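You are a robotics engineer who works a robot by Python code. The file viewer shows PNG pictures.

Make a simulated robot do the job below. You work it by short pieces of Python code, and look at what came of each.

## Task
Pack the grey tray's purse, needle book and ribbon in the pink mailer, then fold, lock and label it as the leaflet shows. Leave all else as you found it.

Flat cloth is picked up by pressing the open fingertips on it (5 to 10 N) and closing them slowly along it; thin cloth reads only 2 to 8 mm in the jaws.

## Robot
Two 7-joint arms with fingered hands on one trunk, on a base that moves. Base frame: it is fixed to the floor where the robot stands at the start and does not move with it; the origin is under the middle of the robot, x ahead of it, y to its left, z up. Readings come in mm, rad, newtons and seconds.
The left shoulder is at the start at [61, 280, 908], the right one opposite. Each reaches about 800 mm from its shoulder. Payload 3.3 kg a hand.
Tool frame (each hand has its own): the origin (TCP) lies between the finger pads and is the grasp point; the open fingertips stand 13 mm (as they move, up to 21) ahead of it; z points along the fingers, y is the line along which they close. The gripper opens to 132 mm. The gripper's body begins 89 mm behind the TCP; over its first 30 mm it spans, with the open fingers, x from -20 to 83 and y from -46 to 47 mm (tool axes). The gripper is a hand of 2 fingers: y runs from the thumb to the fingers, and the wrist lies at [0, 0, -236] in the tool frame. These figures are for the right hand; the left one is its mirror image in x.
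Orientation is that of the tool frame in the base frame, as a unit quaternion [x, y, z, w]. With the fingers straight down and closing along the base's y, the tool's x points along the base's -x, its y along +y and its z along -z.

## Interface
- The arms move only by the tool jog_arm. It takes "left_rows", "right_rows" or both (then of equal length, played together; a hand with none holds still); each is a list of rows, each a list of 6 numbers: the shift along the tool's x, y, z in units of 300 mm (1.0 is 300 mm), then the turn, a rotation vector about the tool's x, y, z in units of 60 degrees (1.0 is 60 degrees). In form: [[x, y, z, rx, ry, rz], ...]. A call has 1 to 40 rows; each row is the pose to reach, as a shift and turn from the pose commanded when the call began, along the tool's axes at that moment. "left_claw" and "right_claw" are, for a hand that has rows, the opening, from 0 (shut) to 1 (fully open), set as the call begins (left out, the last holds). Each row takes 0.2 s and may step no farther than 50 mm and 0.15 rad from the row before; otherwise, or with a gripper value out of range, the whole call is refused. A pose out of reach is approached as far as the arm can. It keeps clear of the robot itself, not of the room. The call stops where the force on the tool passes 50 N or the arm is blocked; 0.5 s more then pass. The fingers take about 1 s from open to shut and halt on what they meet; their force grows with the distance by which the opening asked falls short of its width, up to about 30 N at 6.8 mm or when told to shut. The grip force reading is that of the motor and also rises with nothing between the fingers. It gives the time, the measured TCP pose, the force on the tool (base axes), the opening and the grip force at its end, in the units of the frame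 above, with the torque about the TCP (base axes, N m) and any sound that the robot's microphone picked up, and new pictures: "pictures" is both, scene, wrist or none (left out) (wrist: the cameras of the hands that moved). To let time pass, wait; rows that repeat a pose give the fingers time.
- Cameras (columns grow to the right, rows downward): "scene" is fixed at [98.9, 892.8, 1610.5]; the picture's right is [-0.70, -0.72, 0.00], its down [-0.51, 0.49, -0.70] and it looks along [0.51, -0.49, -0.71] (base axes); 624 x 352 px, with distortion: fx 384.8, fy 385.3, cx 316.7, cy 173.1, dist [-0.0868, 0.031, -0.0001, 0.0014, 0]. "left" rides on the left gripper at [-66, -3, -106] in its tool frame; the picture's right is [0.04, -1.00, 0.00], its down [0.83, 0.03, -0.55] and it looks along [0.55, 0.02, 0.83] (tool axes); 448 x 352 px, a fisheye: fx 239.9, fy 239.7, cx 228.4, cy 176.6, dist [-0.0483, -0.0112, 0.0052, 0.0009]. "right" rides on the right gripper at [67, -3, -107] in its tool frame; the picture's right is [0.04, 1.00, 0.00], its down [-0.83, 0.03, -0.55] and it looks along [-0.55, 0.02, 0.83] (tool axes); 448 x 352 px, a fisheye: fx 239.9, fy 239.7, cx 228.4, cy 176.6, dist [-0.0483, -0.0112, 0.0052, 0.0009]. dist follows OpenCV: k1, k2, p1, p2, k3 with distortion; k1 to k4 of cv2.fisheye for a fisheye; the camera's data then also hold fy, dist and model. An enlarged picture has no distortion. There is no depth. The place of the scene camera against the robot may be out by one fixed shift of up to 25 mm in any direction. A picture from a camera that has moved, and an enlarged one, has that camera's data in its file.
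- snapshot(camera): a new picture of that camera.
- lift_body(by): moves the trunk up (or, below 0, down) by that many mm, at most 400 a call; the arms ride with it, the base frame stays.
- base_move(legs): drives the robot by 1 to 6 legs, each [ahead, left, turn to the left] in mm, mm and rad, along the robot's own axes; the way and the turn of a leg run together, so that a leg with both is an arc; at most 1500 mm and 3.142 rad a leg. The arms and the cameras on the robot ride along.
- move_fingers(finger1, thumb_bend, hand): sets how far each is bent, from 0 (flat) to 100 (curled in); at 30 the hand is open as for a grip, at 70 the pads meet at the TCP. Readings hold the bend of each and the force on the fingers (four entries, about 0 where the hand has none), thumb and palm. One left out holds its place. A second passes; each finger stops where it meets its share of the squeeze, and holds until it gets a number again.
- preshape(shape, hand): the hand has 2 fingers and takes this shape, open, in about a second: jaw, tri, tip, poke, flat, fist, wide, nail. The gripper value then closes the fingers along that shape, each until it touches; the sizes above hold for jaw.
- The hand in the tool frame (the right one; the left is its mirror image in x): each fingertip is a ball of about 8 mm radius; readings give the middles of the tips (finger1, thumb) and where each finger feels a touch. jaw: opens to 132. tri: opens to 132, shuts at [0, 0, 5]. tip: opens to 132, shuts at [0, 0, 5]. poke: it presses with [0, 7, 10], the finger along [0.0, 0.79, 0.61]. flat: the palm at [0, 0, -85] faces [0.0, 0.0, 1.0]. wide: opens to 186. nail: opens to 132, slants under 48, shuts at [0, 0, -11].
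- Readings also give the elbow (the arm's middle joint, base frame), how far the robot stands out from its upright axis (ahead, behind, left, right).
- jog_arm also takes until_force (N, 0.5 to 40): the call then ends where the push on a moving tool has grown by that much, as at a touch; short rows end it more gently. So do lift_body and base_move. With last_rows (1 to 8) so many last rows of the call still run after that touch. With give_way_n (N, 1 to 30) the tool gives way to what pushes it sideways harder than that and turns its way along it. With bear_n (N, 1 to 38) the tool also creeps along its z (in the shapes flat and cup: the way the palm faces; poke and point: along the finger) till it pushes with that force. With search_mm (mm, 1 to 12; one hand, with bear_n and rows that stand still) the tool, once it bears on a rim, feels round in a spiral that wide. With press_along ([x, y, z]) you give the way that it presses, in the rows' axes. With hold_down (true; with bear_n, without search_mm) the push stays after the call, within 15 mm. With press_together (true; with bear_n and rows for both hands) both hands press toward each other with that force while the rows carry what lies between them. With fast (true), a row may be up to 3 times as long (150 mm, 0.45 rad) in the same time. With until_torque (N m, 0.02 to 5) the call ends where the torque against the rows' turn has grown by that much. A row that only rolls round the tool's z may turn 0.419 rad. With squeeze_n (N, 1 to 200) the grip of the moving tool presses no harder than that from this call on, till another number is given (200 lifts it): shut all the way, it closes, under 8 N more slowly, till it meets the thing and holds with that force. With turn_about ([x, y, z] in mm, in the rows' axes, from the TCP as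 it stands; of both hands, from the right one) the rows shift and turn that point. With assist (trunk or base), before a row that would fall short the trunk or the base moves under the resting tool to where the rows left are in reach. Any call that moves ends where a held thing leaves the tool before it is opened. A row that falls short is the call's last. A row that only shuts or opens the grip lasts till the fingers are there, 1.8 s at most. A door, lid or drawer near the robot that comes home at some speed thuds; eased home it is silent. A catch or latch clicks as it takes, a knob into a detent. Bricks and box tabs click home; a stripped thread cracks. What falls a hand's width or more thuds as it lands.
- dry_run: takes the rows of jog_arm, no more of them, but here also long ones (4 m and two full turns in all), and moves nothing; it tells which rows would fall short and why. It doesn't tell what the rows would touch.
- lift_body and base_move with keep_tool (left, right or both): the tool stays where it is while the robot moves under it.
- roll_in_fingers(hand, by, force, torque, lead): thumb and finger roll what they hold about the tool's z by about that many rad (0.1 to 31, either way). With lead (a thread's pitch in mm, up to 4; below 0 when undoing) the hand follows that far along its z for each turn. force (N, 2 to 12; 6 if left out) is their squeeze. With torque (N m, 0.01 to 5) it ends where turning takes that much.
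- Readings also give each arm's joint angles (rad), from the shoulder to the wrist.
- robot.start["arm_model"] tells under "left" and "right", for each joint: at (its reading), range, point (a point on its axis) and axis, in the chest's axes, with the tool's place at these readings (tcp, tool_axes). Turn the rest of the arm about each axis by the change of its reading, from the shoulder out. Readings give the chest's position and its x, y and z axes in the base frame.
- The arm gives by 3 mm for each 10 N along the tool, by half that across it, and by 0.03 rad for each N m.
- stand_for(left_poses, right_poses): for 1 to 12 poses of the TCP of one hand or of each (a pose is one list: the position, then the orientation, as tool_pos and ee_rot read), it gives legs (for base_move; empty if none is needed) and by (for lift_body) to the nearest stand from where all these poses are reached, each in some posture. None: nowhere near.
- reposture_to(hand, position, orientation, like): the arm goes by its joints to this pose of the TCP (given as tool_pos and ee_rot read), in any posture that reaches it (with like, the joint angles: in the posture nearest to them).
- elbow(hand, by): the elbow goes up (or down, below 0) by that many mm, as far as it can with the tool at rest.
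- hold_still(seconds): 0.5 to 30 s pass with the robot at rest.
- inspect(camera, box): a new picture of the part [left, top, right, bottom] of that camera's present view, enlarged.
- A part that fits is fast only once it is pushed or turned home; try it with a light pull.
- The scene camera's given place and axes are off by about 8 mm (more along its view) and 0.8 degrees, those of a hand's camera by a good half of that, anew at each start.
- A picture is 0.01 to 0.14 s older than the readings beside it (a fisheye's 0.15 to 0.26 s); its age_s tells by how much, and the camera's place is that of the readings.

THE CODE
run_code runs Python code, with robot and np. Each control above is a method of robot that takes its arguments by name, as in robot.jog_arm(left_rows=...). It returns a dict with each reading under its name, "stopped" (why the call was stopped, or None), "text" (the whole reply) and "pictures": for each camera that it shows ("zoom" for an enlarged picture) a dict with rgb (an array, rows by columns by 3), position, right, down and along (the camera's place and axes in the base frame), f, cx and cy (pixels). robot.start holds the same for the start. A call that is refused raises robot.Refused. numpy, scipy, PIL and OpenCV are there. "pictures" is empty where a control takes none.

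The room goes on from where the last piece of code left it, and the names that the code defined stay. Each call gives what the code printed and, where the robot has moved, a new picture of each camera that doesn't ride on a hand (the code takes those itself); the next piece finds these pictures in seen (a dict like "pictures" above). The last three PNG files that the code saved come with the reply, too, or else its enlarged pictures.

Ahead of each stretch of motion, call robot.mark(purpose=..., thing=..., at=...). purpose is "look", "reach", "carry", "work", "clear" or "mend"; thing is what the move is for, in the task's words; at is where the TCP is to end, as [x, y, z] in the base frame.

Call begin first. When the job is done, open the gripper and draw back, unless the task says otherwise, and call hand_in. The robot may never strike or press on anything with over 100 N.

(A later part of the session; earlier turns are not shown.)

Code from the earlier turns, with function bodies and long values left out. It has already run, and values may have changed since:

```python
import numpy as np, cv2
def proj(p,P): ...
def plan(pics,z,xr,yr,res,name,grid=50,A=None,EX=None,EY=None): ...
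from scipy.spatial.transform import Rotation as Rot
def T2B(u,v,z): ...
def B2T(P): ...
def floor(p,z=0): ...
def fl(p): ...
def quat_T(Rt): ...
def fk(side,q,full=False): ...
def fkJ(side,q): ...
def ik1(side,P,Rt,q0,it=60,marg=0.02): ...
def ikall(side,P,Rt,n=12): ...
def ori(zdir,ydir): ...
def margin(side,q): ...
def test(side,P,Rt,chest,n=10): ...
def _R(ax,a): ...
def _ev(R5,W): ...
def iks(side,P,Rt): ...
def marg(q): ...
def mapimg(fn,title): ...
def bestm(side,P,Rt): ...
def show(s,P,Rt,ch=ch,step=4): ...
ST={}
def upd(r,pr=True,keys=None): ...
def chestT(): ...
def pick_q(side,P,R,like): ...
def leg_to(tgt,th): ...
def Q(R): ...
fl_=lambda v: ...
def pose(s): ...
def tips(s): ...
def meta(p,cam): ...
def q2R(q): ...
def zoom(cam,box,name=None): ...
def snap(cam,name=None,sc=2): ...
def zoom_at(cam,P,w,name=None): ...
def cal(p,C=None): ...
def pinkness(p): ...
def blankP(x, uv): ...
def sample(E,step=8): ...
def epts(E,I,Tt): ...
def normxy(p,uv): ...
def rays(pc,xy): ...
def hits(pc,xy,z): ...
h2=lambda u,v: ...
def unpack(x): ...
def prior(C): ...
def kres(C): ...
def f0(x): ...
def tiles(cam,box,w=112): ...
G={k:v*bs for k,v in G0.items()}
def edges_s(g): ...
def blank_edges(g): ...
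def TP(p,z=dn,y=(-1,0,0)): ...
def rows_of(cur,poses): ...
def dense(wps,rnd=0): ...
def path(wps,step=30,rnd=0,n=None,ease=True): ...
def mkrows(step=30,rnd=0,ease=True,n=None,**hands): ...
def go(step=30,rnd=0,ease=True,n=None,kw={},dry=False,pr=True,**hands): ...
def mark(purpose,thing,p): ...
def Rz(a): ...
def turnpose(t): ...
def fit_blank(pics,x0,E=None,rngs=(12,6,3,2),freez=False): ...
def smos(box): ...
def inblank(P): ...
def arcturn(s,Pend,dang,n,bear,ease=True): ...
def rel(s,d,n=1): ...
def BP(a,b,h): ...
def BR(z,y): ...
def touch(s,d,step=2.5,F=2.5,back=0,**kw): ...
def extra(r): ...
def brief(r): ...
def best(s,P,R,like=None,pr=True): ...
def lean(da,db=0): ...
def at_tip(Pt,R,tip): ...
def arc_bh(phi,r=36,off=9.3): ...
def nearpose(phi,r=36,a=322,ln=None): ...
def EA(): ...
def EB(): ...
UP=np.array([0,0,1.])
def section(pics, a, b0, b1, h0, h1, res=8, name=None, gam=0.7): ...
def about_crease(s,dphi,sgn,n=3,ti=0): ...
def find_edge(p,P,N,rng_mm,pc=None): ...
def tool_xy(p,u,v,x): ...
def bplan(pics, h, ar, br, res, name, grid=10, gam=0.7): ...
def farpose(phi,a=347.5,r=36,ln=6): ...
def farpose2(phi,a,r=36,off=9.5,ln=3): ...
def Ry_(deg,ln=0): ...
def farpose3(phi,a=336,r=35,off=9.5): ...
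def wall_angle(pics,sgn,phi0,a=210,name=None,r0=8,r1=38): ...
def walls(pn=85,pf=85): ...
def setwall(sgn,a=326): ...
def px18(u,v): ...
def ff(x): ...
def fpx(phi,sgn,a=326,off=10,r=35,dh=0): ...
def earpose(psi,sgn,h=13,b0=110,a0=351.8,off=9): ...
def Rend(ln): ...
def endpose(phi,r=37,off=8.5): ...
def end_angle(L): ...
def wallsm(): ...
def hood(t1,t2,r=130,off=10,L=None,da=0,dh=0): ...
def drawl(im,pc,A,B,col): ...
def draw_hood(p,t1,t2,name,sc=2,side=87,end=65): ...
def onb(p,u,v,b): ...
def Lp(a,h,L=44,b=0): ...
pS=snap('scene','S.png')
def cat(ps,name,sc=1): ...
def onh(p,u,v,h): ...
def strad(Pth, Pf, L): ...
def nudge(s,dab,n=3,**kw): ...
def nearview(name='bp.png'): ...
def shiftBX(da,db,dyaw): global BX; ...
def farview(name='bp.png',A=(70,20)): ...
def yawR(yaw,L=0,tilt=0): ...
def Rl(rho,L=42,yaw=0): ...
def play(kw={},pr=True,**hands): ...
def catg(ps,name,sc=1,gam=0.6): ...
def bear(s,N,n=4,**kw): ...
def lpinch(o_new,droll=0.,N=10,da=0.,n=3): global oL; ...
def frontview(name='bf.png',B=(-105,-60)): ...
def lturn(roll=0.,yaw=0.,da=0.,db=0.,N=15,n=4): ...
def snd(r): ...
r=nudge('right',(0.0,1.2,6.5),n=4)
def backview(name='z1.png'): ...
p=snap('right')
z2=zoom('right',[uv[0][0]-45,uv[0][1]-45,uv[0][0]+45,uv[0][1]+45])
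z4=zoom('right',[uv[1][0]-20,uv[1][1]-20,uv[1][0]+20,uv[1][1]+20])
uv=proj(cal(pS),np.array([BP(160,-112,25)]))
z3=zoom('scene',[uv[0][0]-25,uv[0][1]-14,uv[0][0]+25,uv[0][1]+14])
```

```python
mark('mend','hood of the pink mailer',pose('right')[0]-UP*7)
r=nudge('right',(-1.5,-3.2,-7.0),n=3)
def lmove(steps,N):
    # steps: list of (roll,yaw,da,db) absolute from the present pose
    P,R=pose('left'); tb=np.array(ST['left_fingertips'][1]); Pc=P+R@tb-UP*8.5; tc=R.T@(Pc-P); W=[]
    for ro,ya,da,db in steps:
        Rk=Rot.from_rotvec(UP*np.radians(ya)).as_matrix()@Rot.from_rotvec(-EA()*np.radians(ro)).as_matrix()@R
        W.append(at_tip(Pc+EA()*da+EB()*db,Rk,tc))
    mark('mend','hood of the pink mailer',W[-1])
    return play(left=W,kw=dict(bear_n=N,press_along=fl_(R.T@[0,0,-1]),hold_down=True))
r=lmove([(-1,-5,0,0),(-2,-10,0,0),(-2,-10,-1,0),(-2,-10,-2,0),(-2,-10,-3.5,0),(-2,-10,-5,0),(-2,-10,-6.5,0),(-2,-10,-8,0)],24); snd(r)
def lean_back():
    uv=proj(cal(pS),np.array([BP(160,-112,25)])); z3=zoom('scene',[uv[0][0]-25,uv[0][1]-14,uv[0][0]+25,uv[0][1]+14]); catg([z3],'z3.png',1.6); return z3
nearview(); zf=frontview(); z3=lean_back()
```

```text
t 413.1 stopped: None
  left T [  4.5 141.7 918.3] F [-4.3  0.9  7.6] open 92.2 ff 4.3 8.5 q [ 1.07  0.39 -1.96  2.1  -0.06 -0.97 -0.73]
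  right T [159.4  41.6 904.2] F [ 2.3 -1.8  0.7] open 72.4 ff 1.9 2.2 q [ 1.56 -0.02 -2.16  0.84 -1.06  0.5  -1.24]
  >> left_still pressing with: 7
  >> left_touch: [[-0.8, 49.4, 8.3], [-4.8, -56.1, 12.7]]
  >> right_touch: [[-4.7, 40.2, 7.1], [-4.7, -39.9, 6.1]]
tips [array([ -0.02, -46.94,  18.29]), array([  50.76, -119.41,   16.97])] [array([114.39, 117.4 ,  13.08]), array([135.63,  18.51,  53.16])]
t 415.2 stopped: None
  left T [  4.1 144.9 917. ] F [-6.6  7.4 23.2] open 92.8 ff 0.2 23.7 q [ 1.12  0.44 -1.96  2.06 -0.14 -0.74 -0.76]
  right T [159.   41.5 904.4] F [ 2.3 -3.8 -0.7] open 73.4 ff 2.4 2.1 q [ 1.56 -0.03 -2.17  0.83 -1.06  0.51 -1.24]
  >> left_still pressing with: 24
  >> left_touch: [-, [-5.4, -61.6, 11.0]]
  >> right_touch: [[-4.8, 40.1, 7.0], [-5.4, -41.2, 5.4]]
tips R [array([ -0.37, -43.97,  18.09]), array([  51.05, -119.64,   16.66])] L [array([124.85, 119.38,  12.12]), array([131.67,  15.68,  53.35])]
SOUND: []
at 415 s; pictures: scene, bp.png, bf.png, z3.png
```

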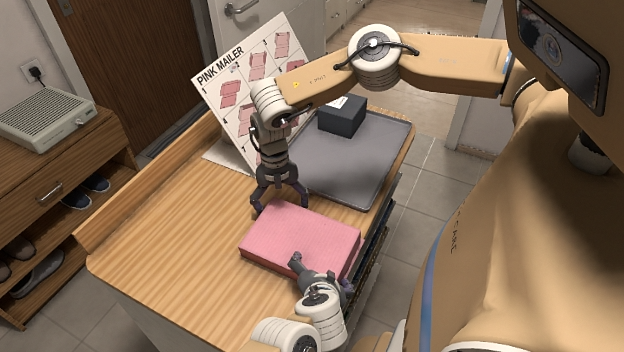

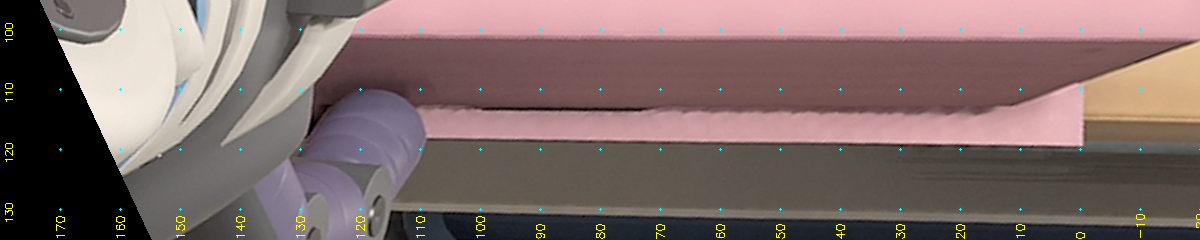

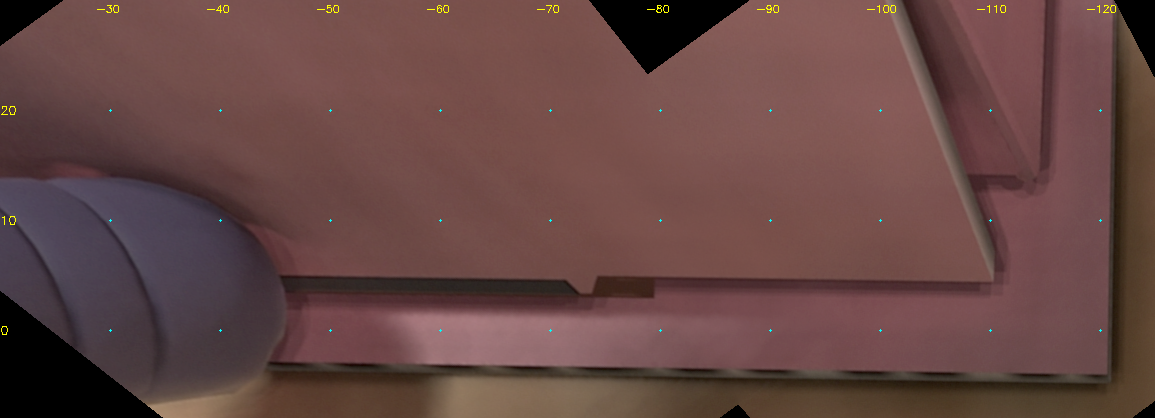

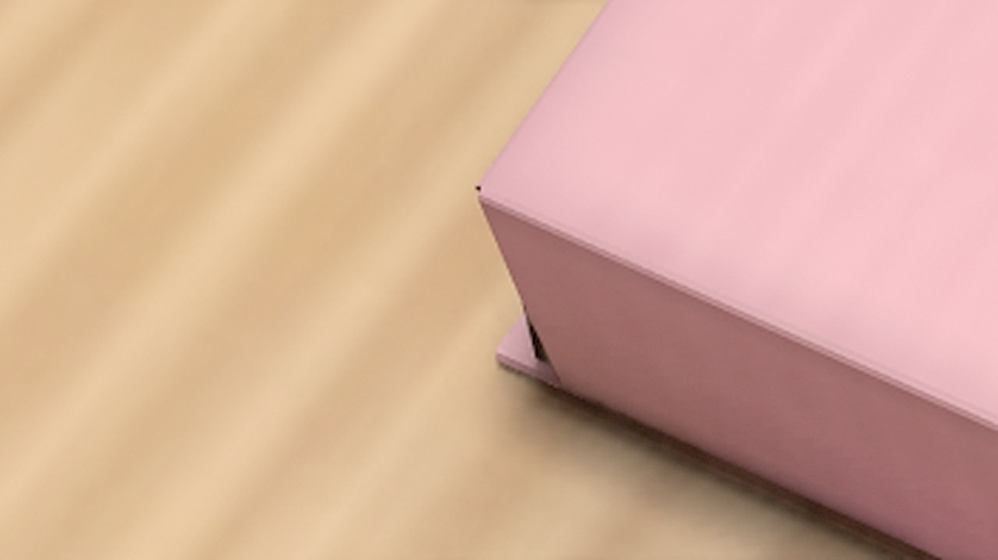

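```python
shiftBX(-0.2,0.4,-0.55)
mark('mend','hood of the pink mailer',pose('right')[0]-EB()*2.5)
r=nudge('right',(-1.0,-2.8,0.5),n=2)
r=lmove([(0,0,-1.2,0.4),(0,0,-2.5,0.8),(0,0,-3.7,1.2),(0,0,-5,1.5)],24); snd(r)
nearview(); zf=frontview(); z3=lean_back()
```

```text
BX [ 77.44  15.55 881.61] 90.72
t 416.1 stopped: None
  left T [  4.3 145.4 917.8] F [-3.3  7.8 23.9] open 93.6 ff 0.3 24.8 q [ 1.13  0.44 -1.96  2.06 -0.13 -0.74 -0.76]
  right T [161.2  39.8 904.7] F [ 0.2 -2.6  0.2] open 73.4 ff 1.3 0.5 q [ 1.56 -0.04 -2.18  0.81 -1.06  0.53 -1.25]
  >> left_still pressing with: 24
  >> left_touch: [[-2.6, 47.9, 8.2], [-5.7, -61.0, 11.5]]
  >> right_touch: [[-5.2, 41.6, 7.0], [-3.2, -38.8, 5.7]]
tips [array([ -1.47, -46.85,  18.37]), array([  50.33, -121.31,   18.06])] [array([123.31, 120.84,  13.32]), array([131.14,  16.45,  52.33])]
t 417.4 stopped: None
  left T [  6.3 141.9 918.1] F [-2.1 10.4 24.5] open 92.7 ff 0.4 24.3 q [ 1.12  0.43 -1.95  2.06 -0.14 -0.76 -0.75]
  right T [163.7  39.3 904.9] F [ 0.9 -2.3  0.2] open 73.5 ff 2.4 0.5 q [ 1.56 -0.04 -2.17  0.82 -1.06  0.52 -1.25]
  >> left_still pressing with: 24
  >> left_touch: [[-1.7, 47.6, 8.2], [-5.2, -60.8, 11.1]]
  >> right_touch: [[-5.0, 41.1, 6.9], [-4.1, -38.7, 6.4]]
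tips R [array([ -1.96, -49.33,  18.57]), array([  48.78, -122.81,   17.53])] L [array([119.25, 118.78,  13.69]), array([129.07,  14.96,  54.59])]
SOUND: []
at 417 s; pictures: scene, bp.png, bf.png, z3.png
```

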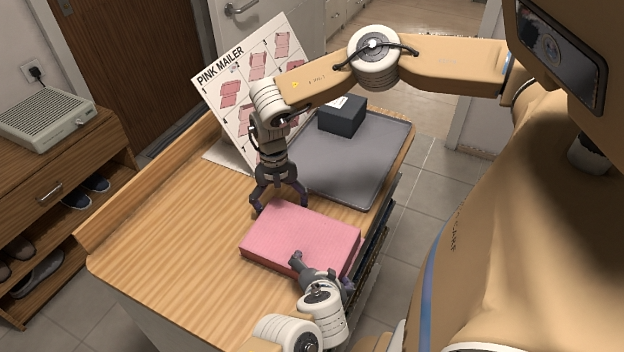

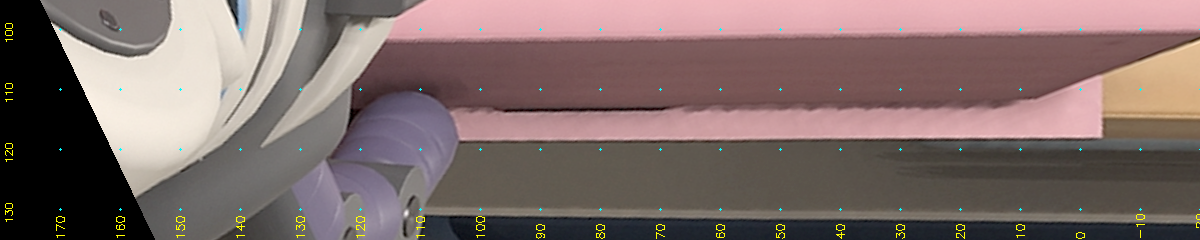

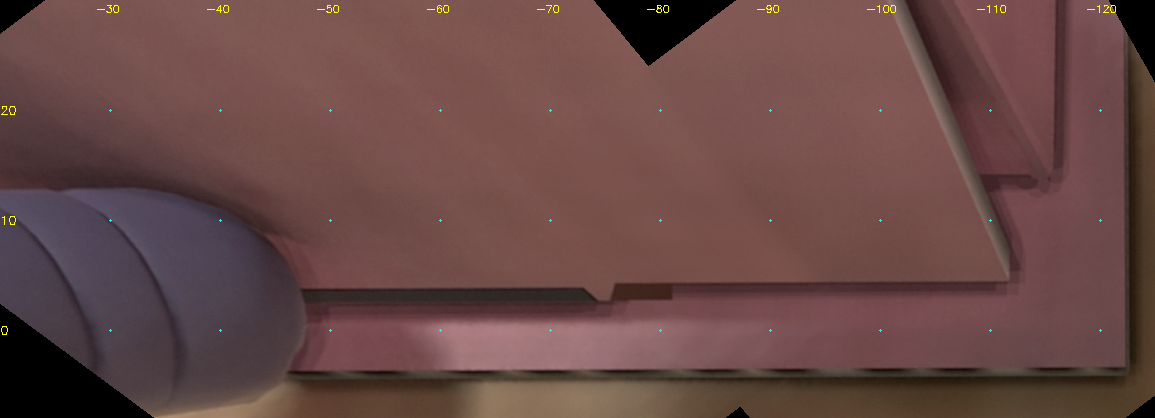

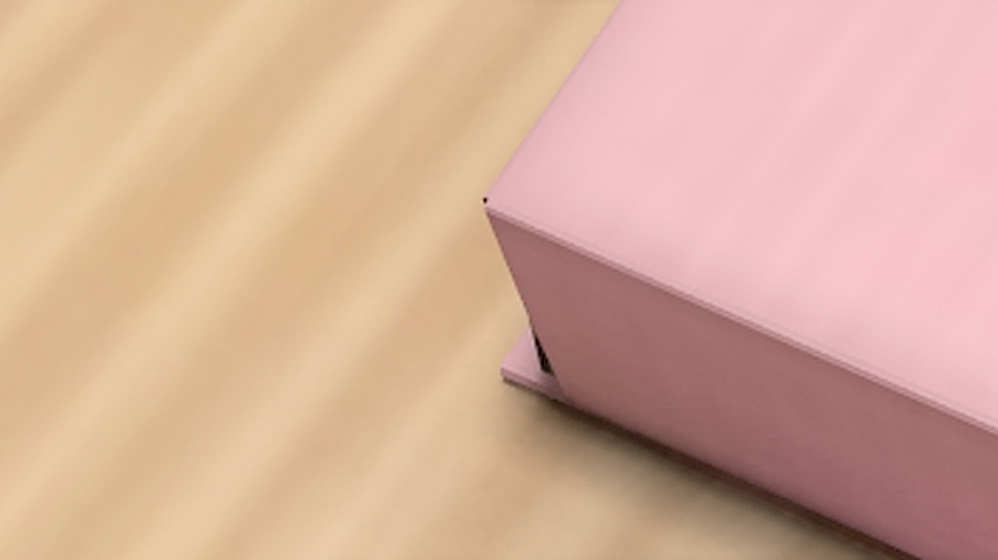

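```python
shiftBX(-2.3,-1.0,0.6)
Pr,Rr=pose('right'); Pl,Rl_=pose('left')
WR=[(Pr-EA()*d-EB()*1.5+UP*u,Rr) for d,u in ((6,0),(13,0),(19,0),(19,0),(19,1),(19,2),(19,2))]
WL=[(Pl+UP*u+EA()*d,Rl_) for d,u in ((0,0),(0.3,0),(0.6,1),(1,3),(1.3,5),(1.5,7),(1.5,9))]
mark('mend','hood of the pink mailer',WL[-1])
r=play(left=WL,right=WR); snd(r)
nearview(); z3=lean_back(); zb=backview()
```

```text
BX [ 78.47  13.26 881.61] 91.32
t 419.3 stopped: None
  left T [  5.1 139.6 921.5] F [ 2.3  1.4 12.2] open 91.0 ff 1.1 12.3 q [ 1.15  0.42 -1.94  2.06 -0.21 -0.73 -0.69]
  right T [166.6  22.2 904.8] F [-0.1 -0.3 -0.1] open 73.6 ff 0.0 0.0 q [ 1.57  0.02 -2.17  0.85 -1.05  0.51 -1.27]
  >> left_touch: [[-1.8, 49.4, 7.1], [-4.7, -54.8, 11.6]]
tips R [array([-17.23, -50.85,  18.47]), array([  32.6 , -124.96,   17.43])] L [array([121.87, 121.22,  16.8 ]), array([126.8 ,  20.1 ,  54.12])]
SOUND: []
at 419 s; pictures: scene, bp.png, z3.png, z1.png
```

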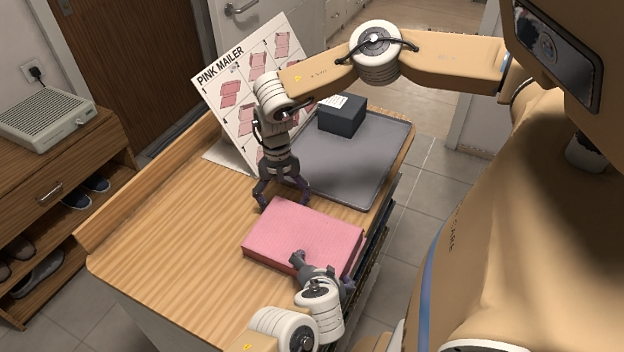

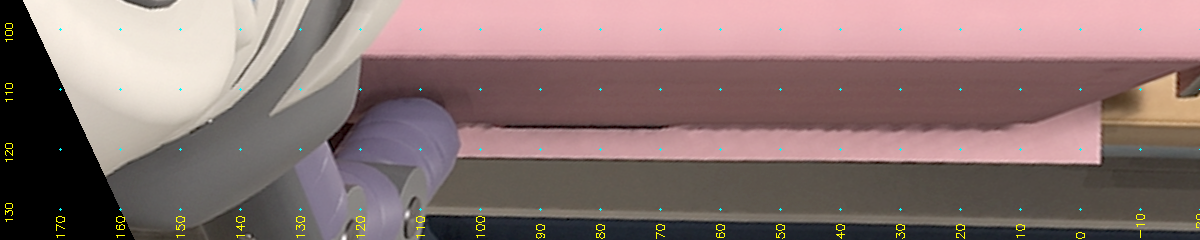

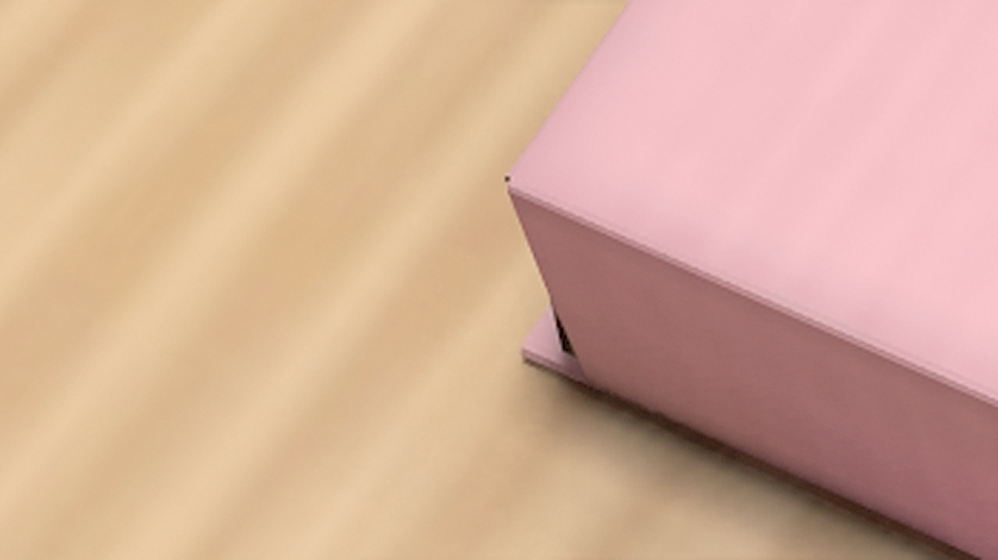

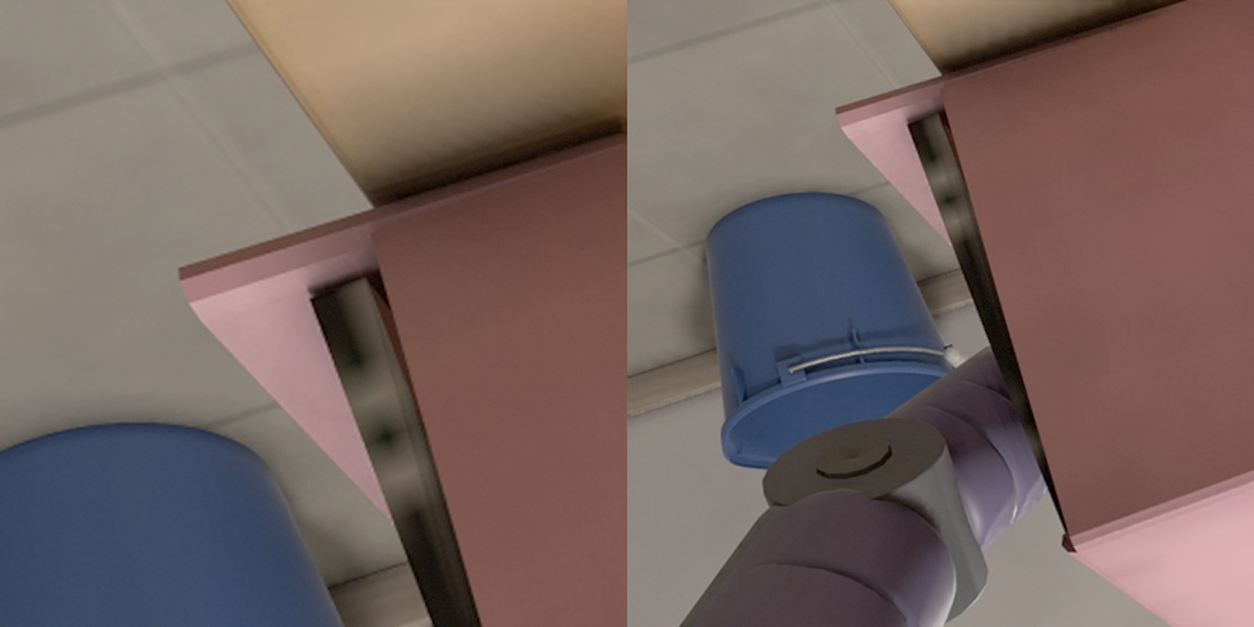

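```python
shiftBX(-4.3,3.3,-0.45)
mark('mend','hood of the pink mailer',pose('left')[0]+UP*8)
r=nudge('left',(0,-1.5,8.0),n=4); snd(r)
nearview(); z3=lean_back(); zz1=farview('bp1.png',A=(110,25))
```

```text
BX [ 75.27   8.89 881.61] 90.87
t 420.6 stopped: None
  left T [  4.3 138.7 924.2] F [-0.7  0.6  0.7] open 90.7 ff 0.7 1.5 q [ 1.17  0.42 -1.92  2.07 -0.26 -0.72 -0.63]
  right T [166.6  21.8 904.9] F [0.1 0.1 0.1] open 73.7 ff 0.5 0.0 q [ 1.57  0.02 -2.17  0.85 -1.05  0.51 -1.27]
  >> left_touch: [[-2.2, 46.8, 7.8], [-5.4, -50.4, 12.0]]
  >> right_touch: [[-4.7, 40.6, 8.5], -]
tips [array([-12.91, -54.21,  18.57]), array([  37.49, -127.92,   17.53])] [array([124.41, 118.86,  21.37]), array([128.34,  20.15,  54.52])]
SOUND: []
at 421 s; pictures: scene, bp.png, z3.png, bp1.png
```

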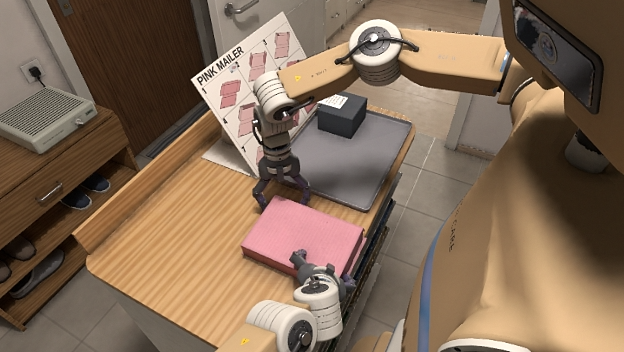

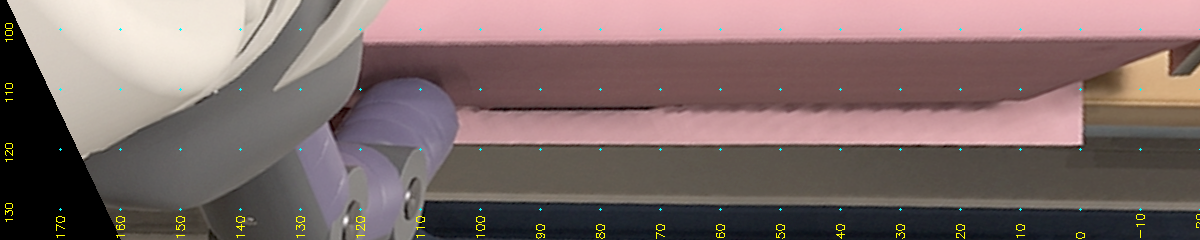

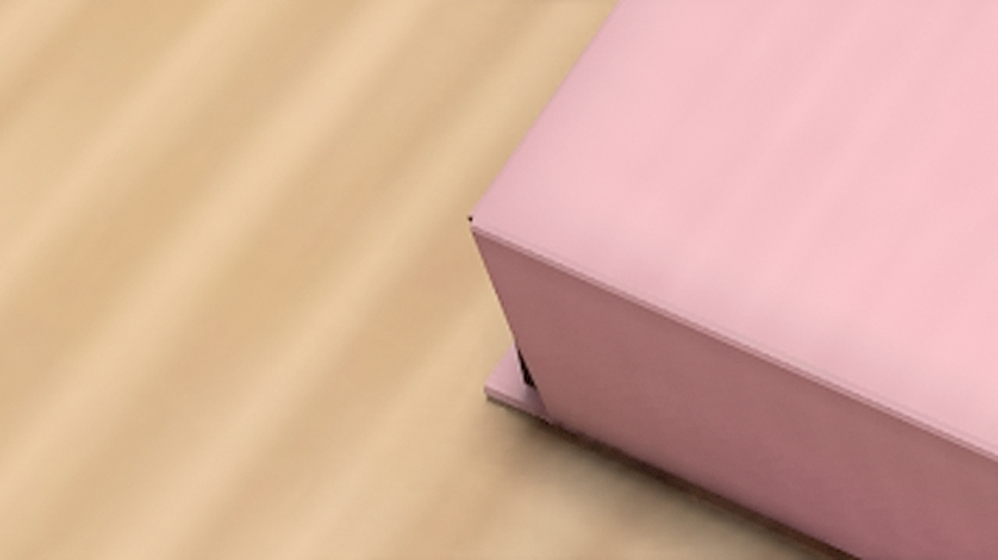

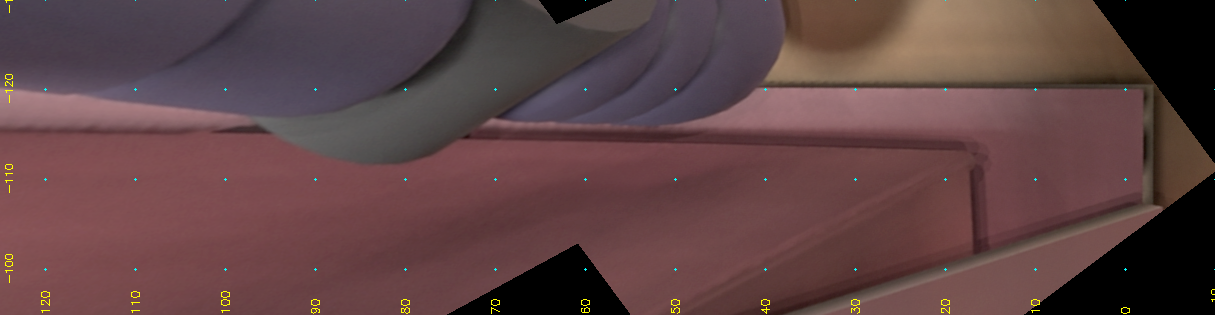

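```python
mark('mend','hood of the pink mailer',pose('left')[0]+UP*3)
r=nudge('left',(-0.7,0,3.0),n=2); snd(r)
nearview(); z3=lean_back(); zb=backview()
```

```text
t 421.5 stopped: None
  left T [  2.1 139.2 927.2] F [ 0.8 -0.1  0.3] open 91.1 ff 0.1 0.1 q [ 1.18  0.42 -1.92  2.07 -0.28 -0.71 -0.61]
  right T [166.4  21.8 904.9] F [-0.6 -0.5  1.1] open 73.5 ff 0.9 0.0 q [ 1.57  0.02 -2.17  0.85 -1.06  0.52 -1.27]
  >> right_touch: [[-4.6, 41.6, 9.5], -]
tips [array([-13.04, -54.12,  18.6 ]), array([  37.51, -127.73,   17.51])] [array([126.01, 120.74,  25.25]), array([130.61,  18.1 ,  59.16])]
SOUND: []
at 422 s; pictures: scene, bp.png, z3.png, z1.png
```

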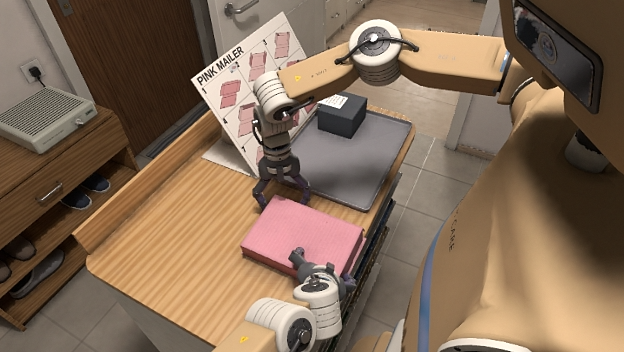

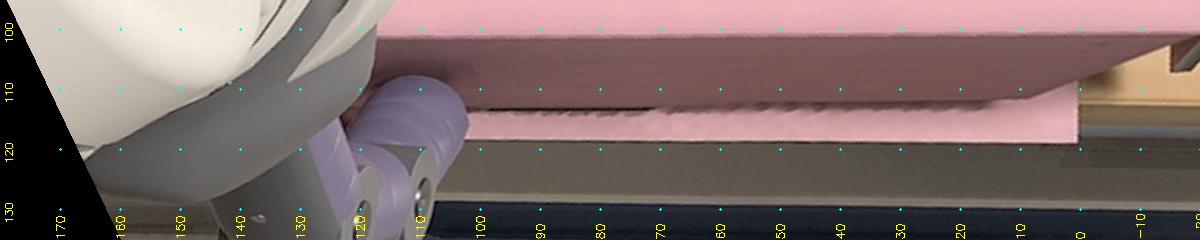

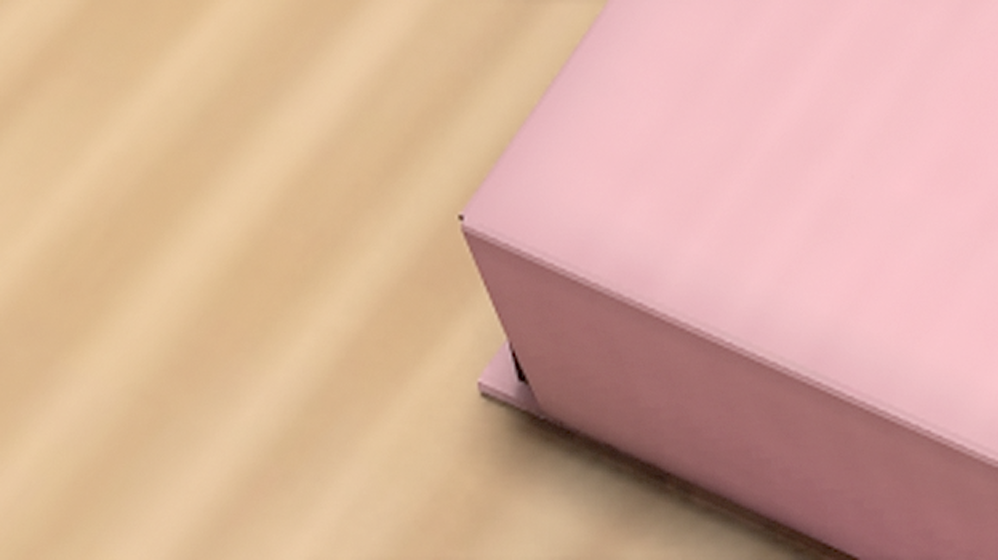

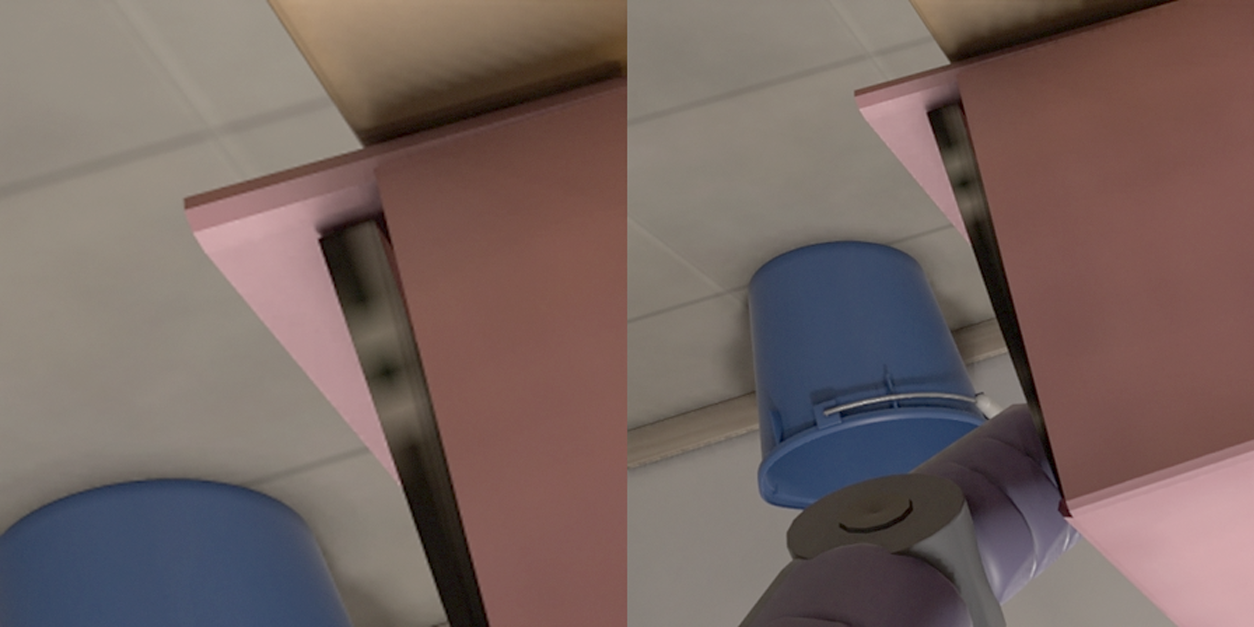

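```python
Pr,Rr=pose('right'); Pl,Rl_=pose('left')
WR=[(Pr-EA()*d,Rr) for d in (0,0,1,4,8,10)]
WL=[(Pl+UP*u+EA()*d,Rl_) for d,u in ((0,-2.5),(-0.5,-4),(-1,-4),(-1.5,-4),(-2.2,-3.7),(-3,-3.3))]
mark('mend','hood of the pink mailer',WL[-1])
r=play(left=WL,right=WR); snd(r)
nearview(); z3=lean_back(); zb=backview()
```

```text
t 423.3 stopped: None
  left T [  3.  136.3 923.8] F [-0.4  1.3  2.8] open 93.3 ff 0.0 2.5 q [ 1.17  0.41 -1.92  2.06 -0.27 -0.72 -0.63]
  right T [166.3  10.8 906.6] F [ 0.8 -0.4 -0.1] open 73.5 ff 0.0 0.0 q [ 1.58  0.05 -2.17  0.88 -1.05  0.5  -1.28]
  >> left_touch: [-, [-5.2, -57.1, 11.0]]
tips R [array([-23.93, -53.74,  20.19]), array([  26.47, -127.45,   19.31])] L [array([122.85, 121.31,  21.12]), array([127.61,  16.51,  56.78])]
SOUND: []
at 423 s; pictures: scene, bp.png, z3.png, z1.png
```

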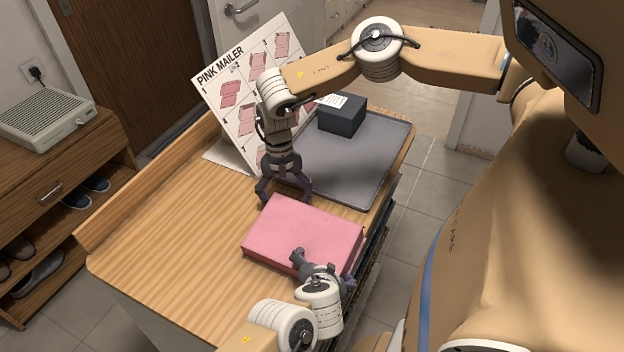

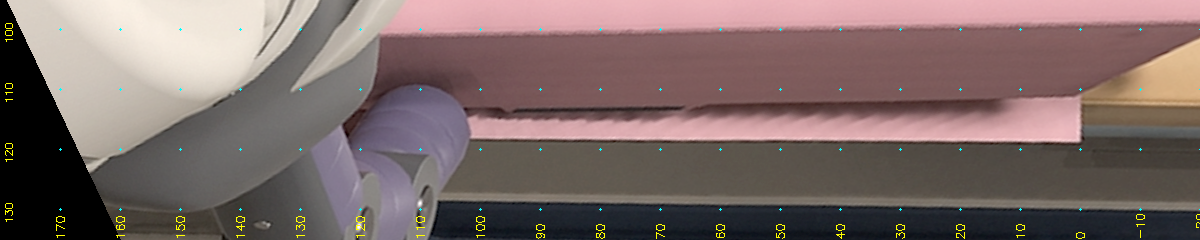

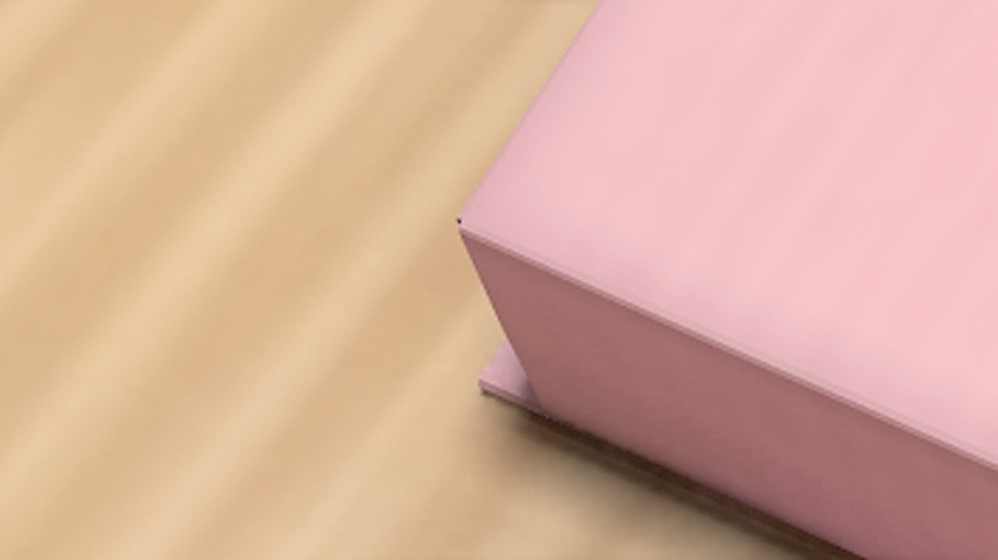

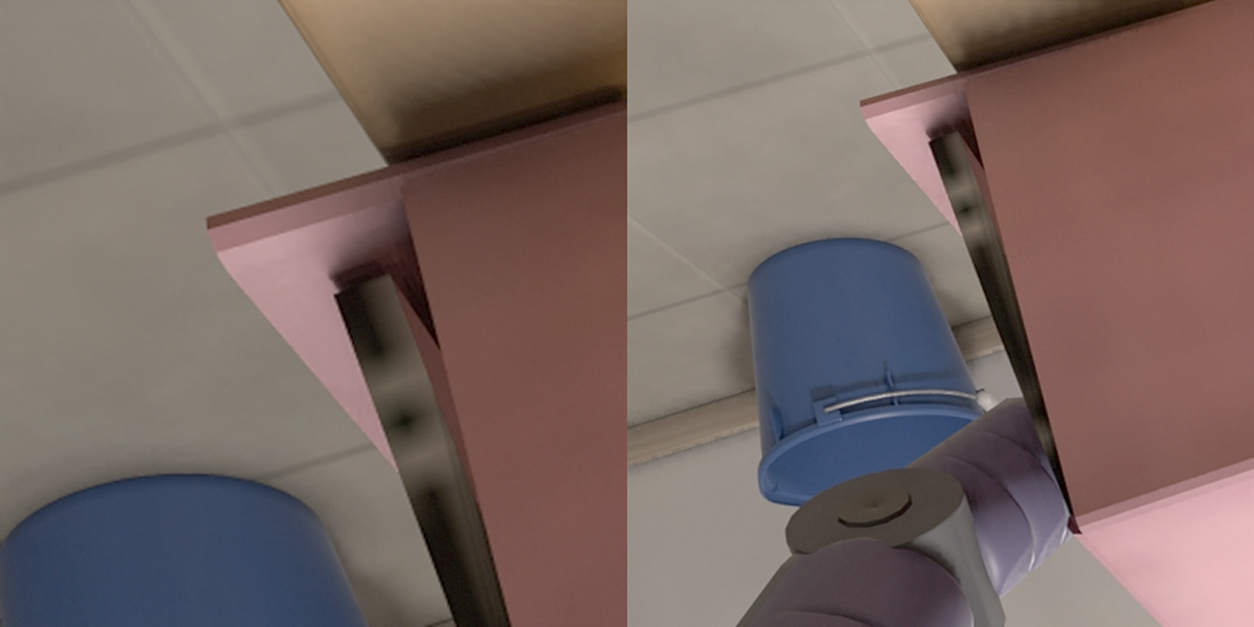

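```python
shiftBX(0.2,-0.4,-0.2)
def lposes(steps):
    P,R=pose('left'); tb=np.array(ST['left_fingertips'][1]); Pc=P+R@tb-UP*8.5; tc=R.T@(Pc-P); W=[]
    for ro,ya,da,db,dz in steps:
        Rk=Rot.from_rotvec(UP*np.radians(ya)).as_matrix()@Rot.from_rotvec(-EA()*np.radians(ro)).as_matrix()@R
        W.append(at_tip(Pc+EA()*da+EB()*db+UP*dz,Rk,tc))
    print('finger1 to',inblank(W[-1][0]+W[-1][1]@np.array(ST['left_fingertips'][0])))
    return W
Pr,Rr=pose('right')
WL=lposes([(1.0*f,12.5*f,0,0,0) for f in (0.25,0.5,0.7,0.87,1)])
WR=[(Pr+EB()*b+UP*u,Rr) for b,u in ((0,4),(2,7),(4.5,7),(6.5,7),(7.8,7))]
mark('work','side walls of the pink mailer',WL[-1])
r=play(left=WL,right=WR); snd(r)
nearview(); zb=backview(); zz1=farview('bp1.png',A=(100,25))
```

```text
BX [ 75.67   9.09 881.61] 90.67
finger1 to [ 99.77 118.07  19.3 ]
t 424.8 stopped: None
  left T [  5.3 124.2 923.4] F [-0.7  0.5  1.3] open 95.1 ff 0.8 2.2 q [ 1.07  0.3  -1.89  2.07 -0.24 -1.03 -0.53]
  right T [158.1  10.2 912.7] F [ 1.4 -0.1  0. ] open 73.7 ff 0.1 0.9 q [ 1.6   0.09 -2.13  0.98 -1.07  0.45 -1.25]
  >> left_touch: [[-0.6, 48.6, 7.5], [-3.7, -54.2, 10.6]]
  >> right_touch: [-, [-3.4, -38.8, 5.1]]
tips R [array([-24.43, -45.24,  26.21]), array([  27.08, -119.66,   26.12])] L [array([ 98.65, 116.43,  18.63]), array([126.53,  16.97,  57.38])]
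SOUND: []
at 425 s; pictures: scene, bp.png, z1.png, bp1.png
```

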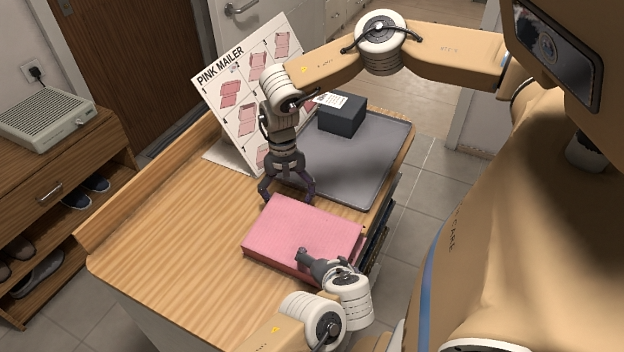

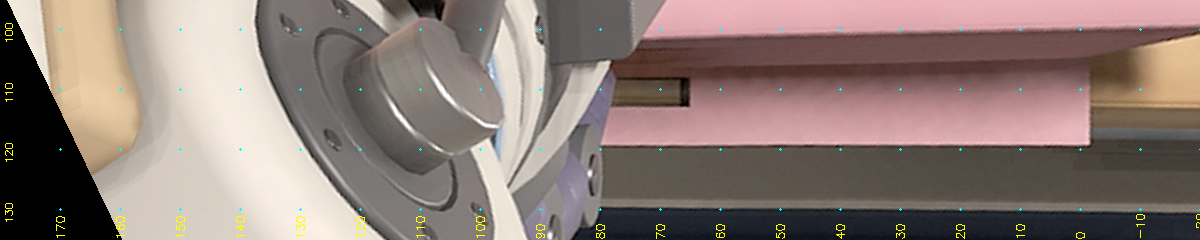

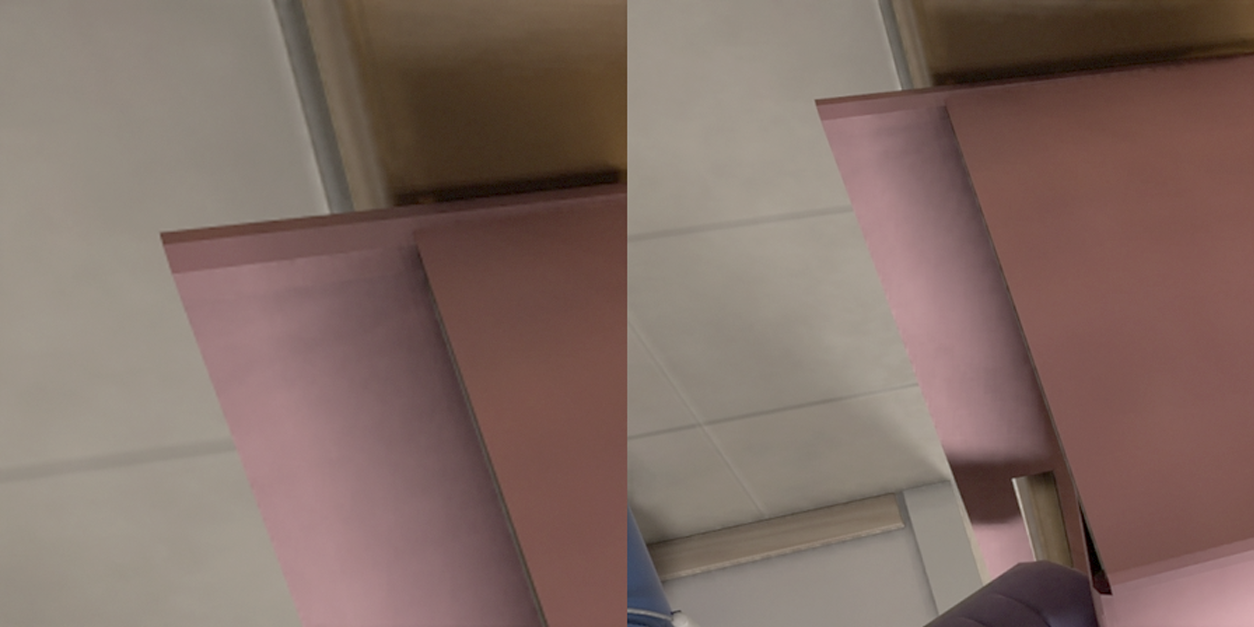

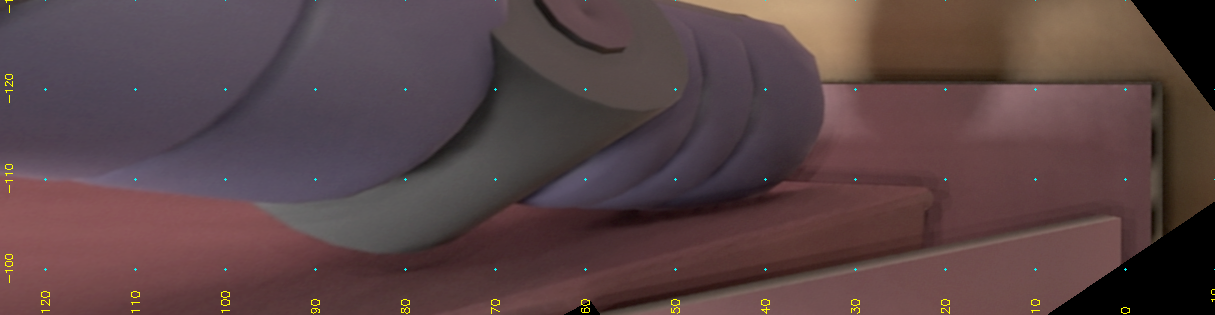

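```python
shiftBX(-1.2,0.3,0.1)
WL=lposes([(0,-5.3*f,0,0,0) for f in (0.6,1)])
mark('work','near side wall of the pink mailer',WL[-1])
r=play(left=WL); snd(r)
nearview(); zb=backview(); zz1=farview('bp1.png',A=(100,25))
```

```text
BX [ 75.38   7.89 881.61] 90.77
finger1 to [109.37 118.08  18.63]
t 426.0 stopped: None
  left T [  4.7 127.6 924.3] F [-0.5  0.2  5. ] open 85.7 ff 0.6 3.8 q [ 1.1   0.35 -1.91  2.08 -0.21 -0.91 -0.6 ]
  right T [158.7   9.4 912.3] F [ 0.7  0.6 -0.8] open 73.7 ff 0.1 0.7 q [ 1.6   0.09 -2.13  0.98 -1.07  0.45 -1.25]
  >> left_touch: [[-0.2, 43.1, 6.4], [-4.8, -53.6, 11.3]]
  >> right_touch: [-, [-3.8, -38.3, 5.3]]
tips R [array([-24.23, -46.08,  25.91]), array([  27.3 , -120.48,   25.62])] L [array([108.89, 113.  ,  21.72]), array([126.32,  19.16,  57.42])]
SOUND: []
at 426 s; pictures: scene, bp.png, z1.png, bp1.png
```

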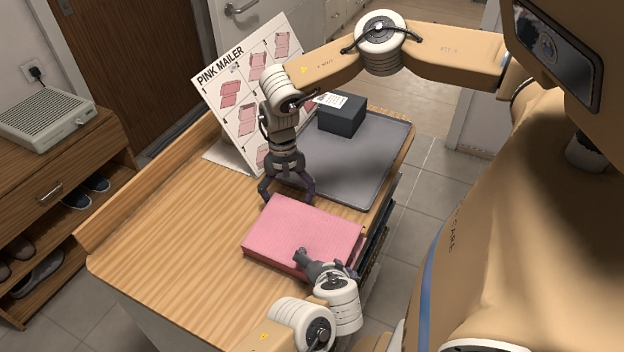

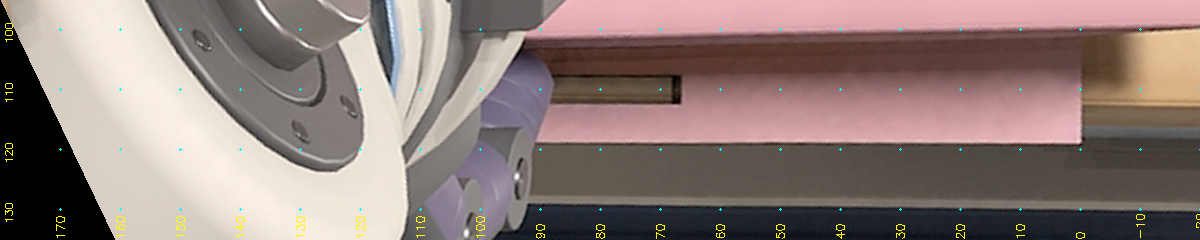

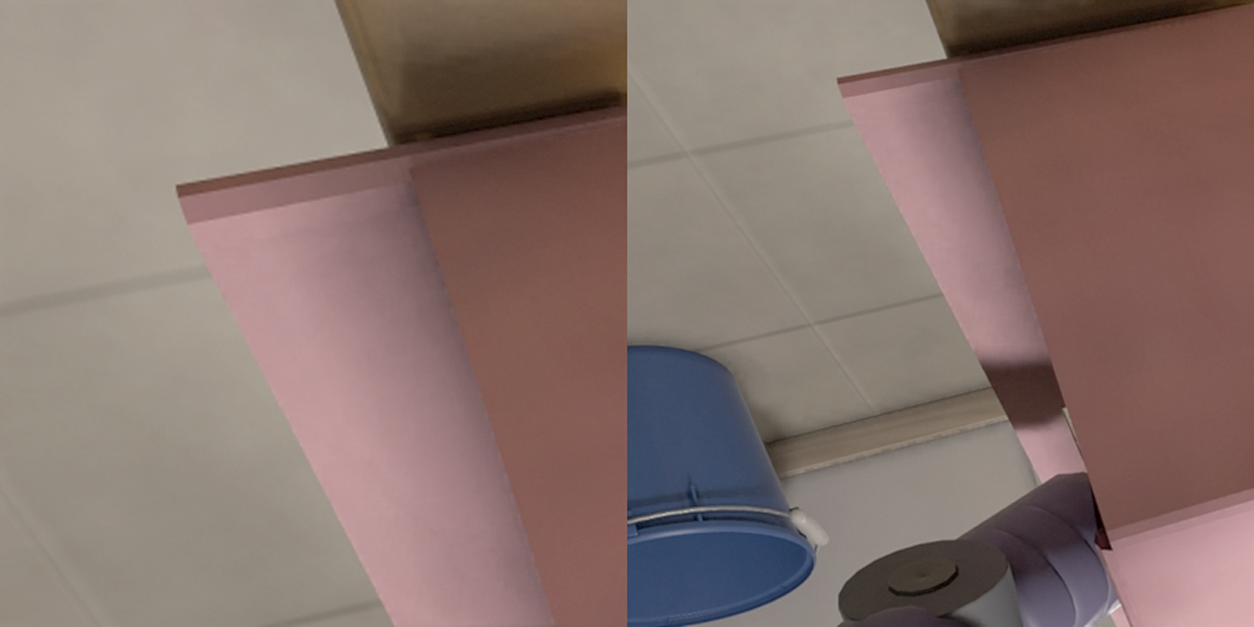

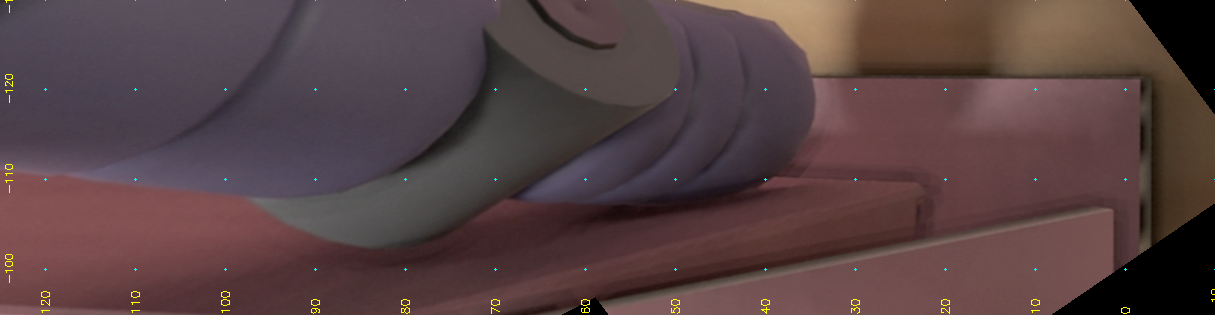

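```python
print(ST['left_bend'],ST['left_fingertips'],ST['right_bend'],ST['right_fingertips'])
y0=ST['left_fingertips'][0][1]; num=30+(73.4-(y0+4.9))/1.63; print(y0,num)
mark('work','near side wall of the pink mailer',pose('left')[0])
r=upd(robot.move_fingers(finger1=round(num,1),hand='left')); extra(r)
print(ST['left_bend'],ST['left_fingertips'],[inblank(t) for t in tips('left')])
nearview(); zb=backview(); zz1=farview('bp1.png',A=(100,25))
```

```text
[44.0, 44.0] [[-0.2, 49.8, 5.7], [0.2, -52.1, 4.6]] [48.0, 47.0] [[-0.4, 44.5, 5.5], [-0.1, -46.0, 4.5]]
49.8 41.472392638036816
t 427.2 stopped: None
  left T [  3.7 128.2 925. ] F [-0.  -0.6  3.2] open 90.9 ff 0.7 3.6 q [ 1.11  0.35 -1.91  2.08 -0.22 -0.91 -0.6 ]
  right T [158.6   9.3 912.5] F [ 0.6 -0.1  0. ] open 73.7 ff 0.0 0.7 q [ 1.6   0.09 -2.13  0.98 -1.07  0.45 -1.25]
  >> left_mean force: [-0.33, -0.08, 3.39]
  >> left_touch: [[-1.0, 45.4, 7.6], [-5.4, -54.8, 12.2]]
  >> right_mean force: [0.71, 0.4, -0.11]
  >> right_touch: [-, [-4.7, -39.3, 4.9]]
[43.0, 42.0] [[0.0, 53.5, 5.5], [0.6, -53.7, 4.3]] [array([108.96, 117.63,  21.48]), array([126.97,  18.85,  59.07])]
at 427 s; pictures: scene, bp.png, z1.png, bp1.png
```

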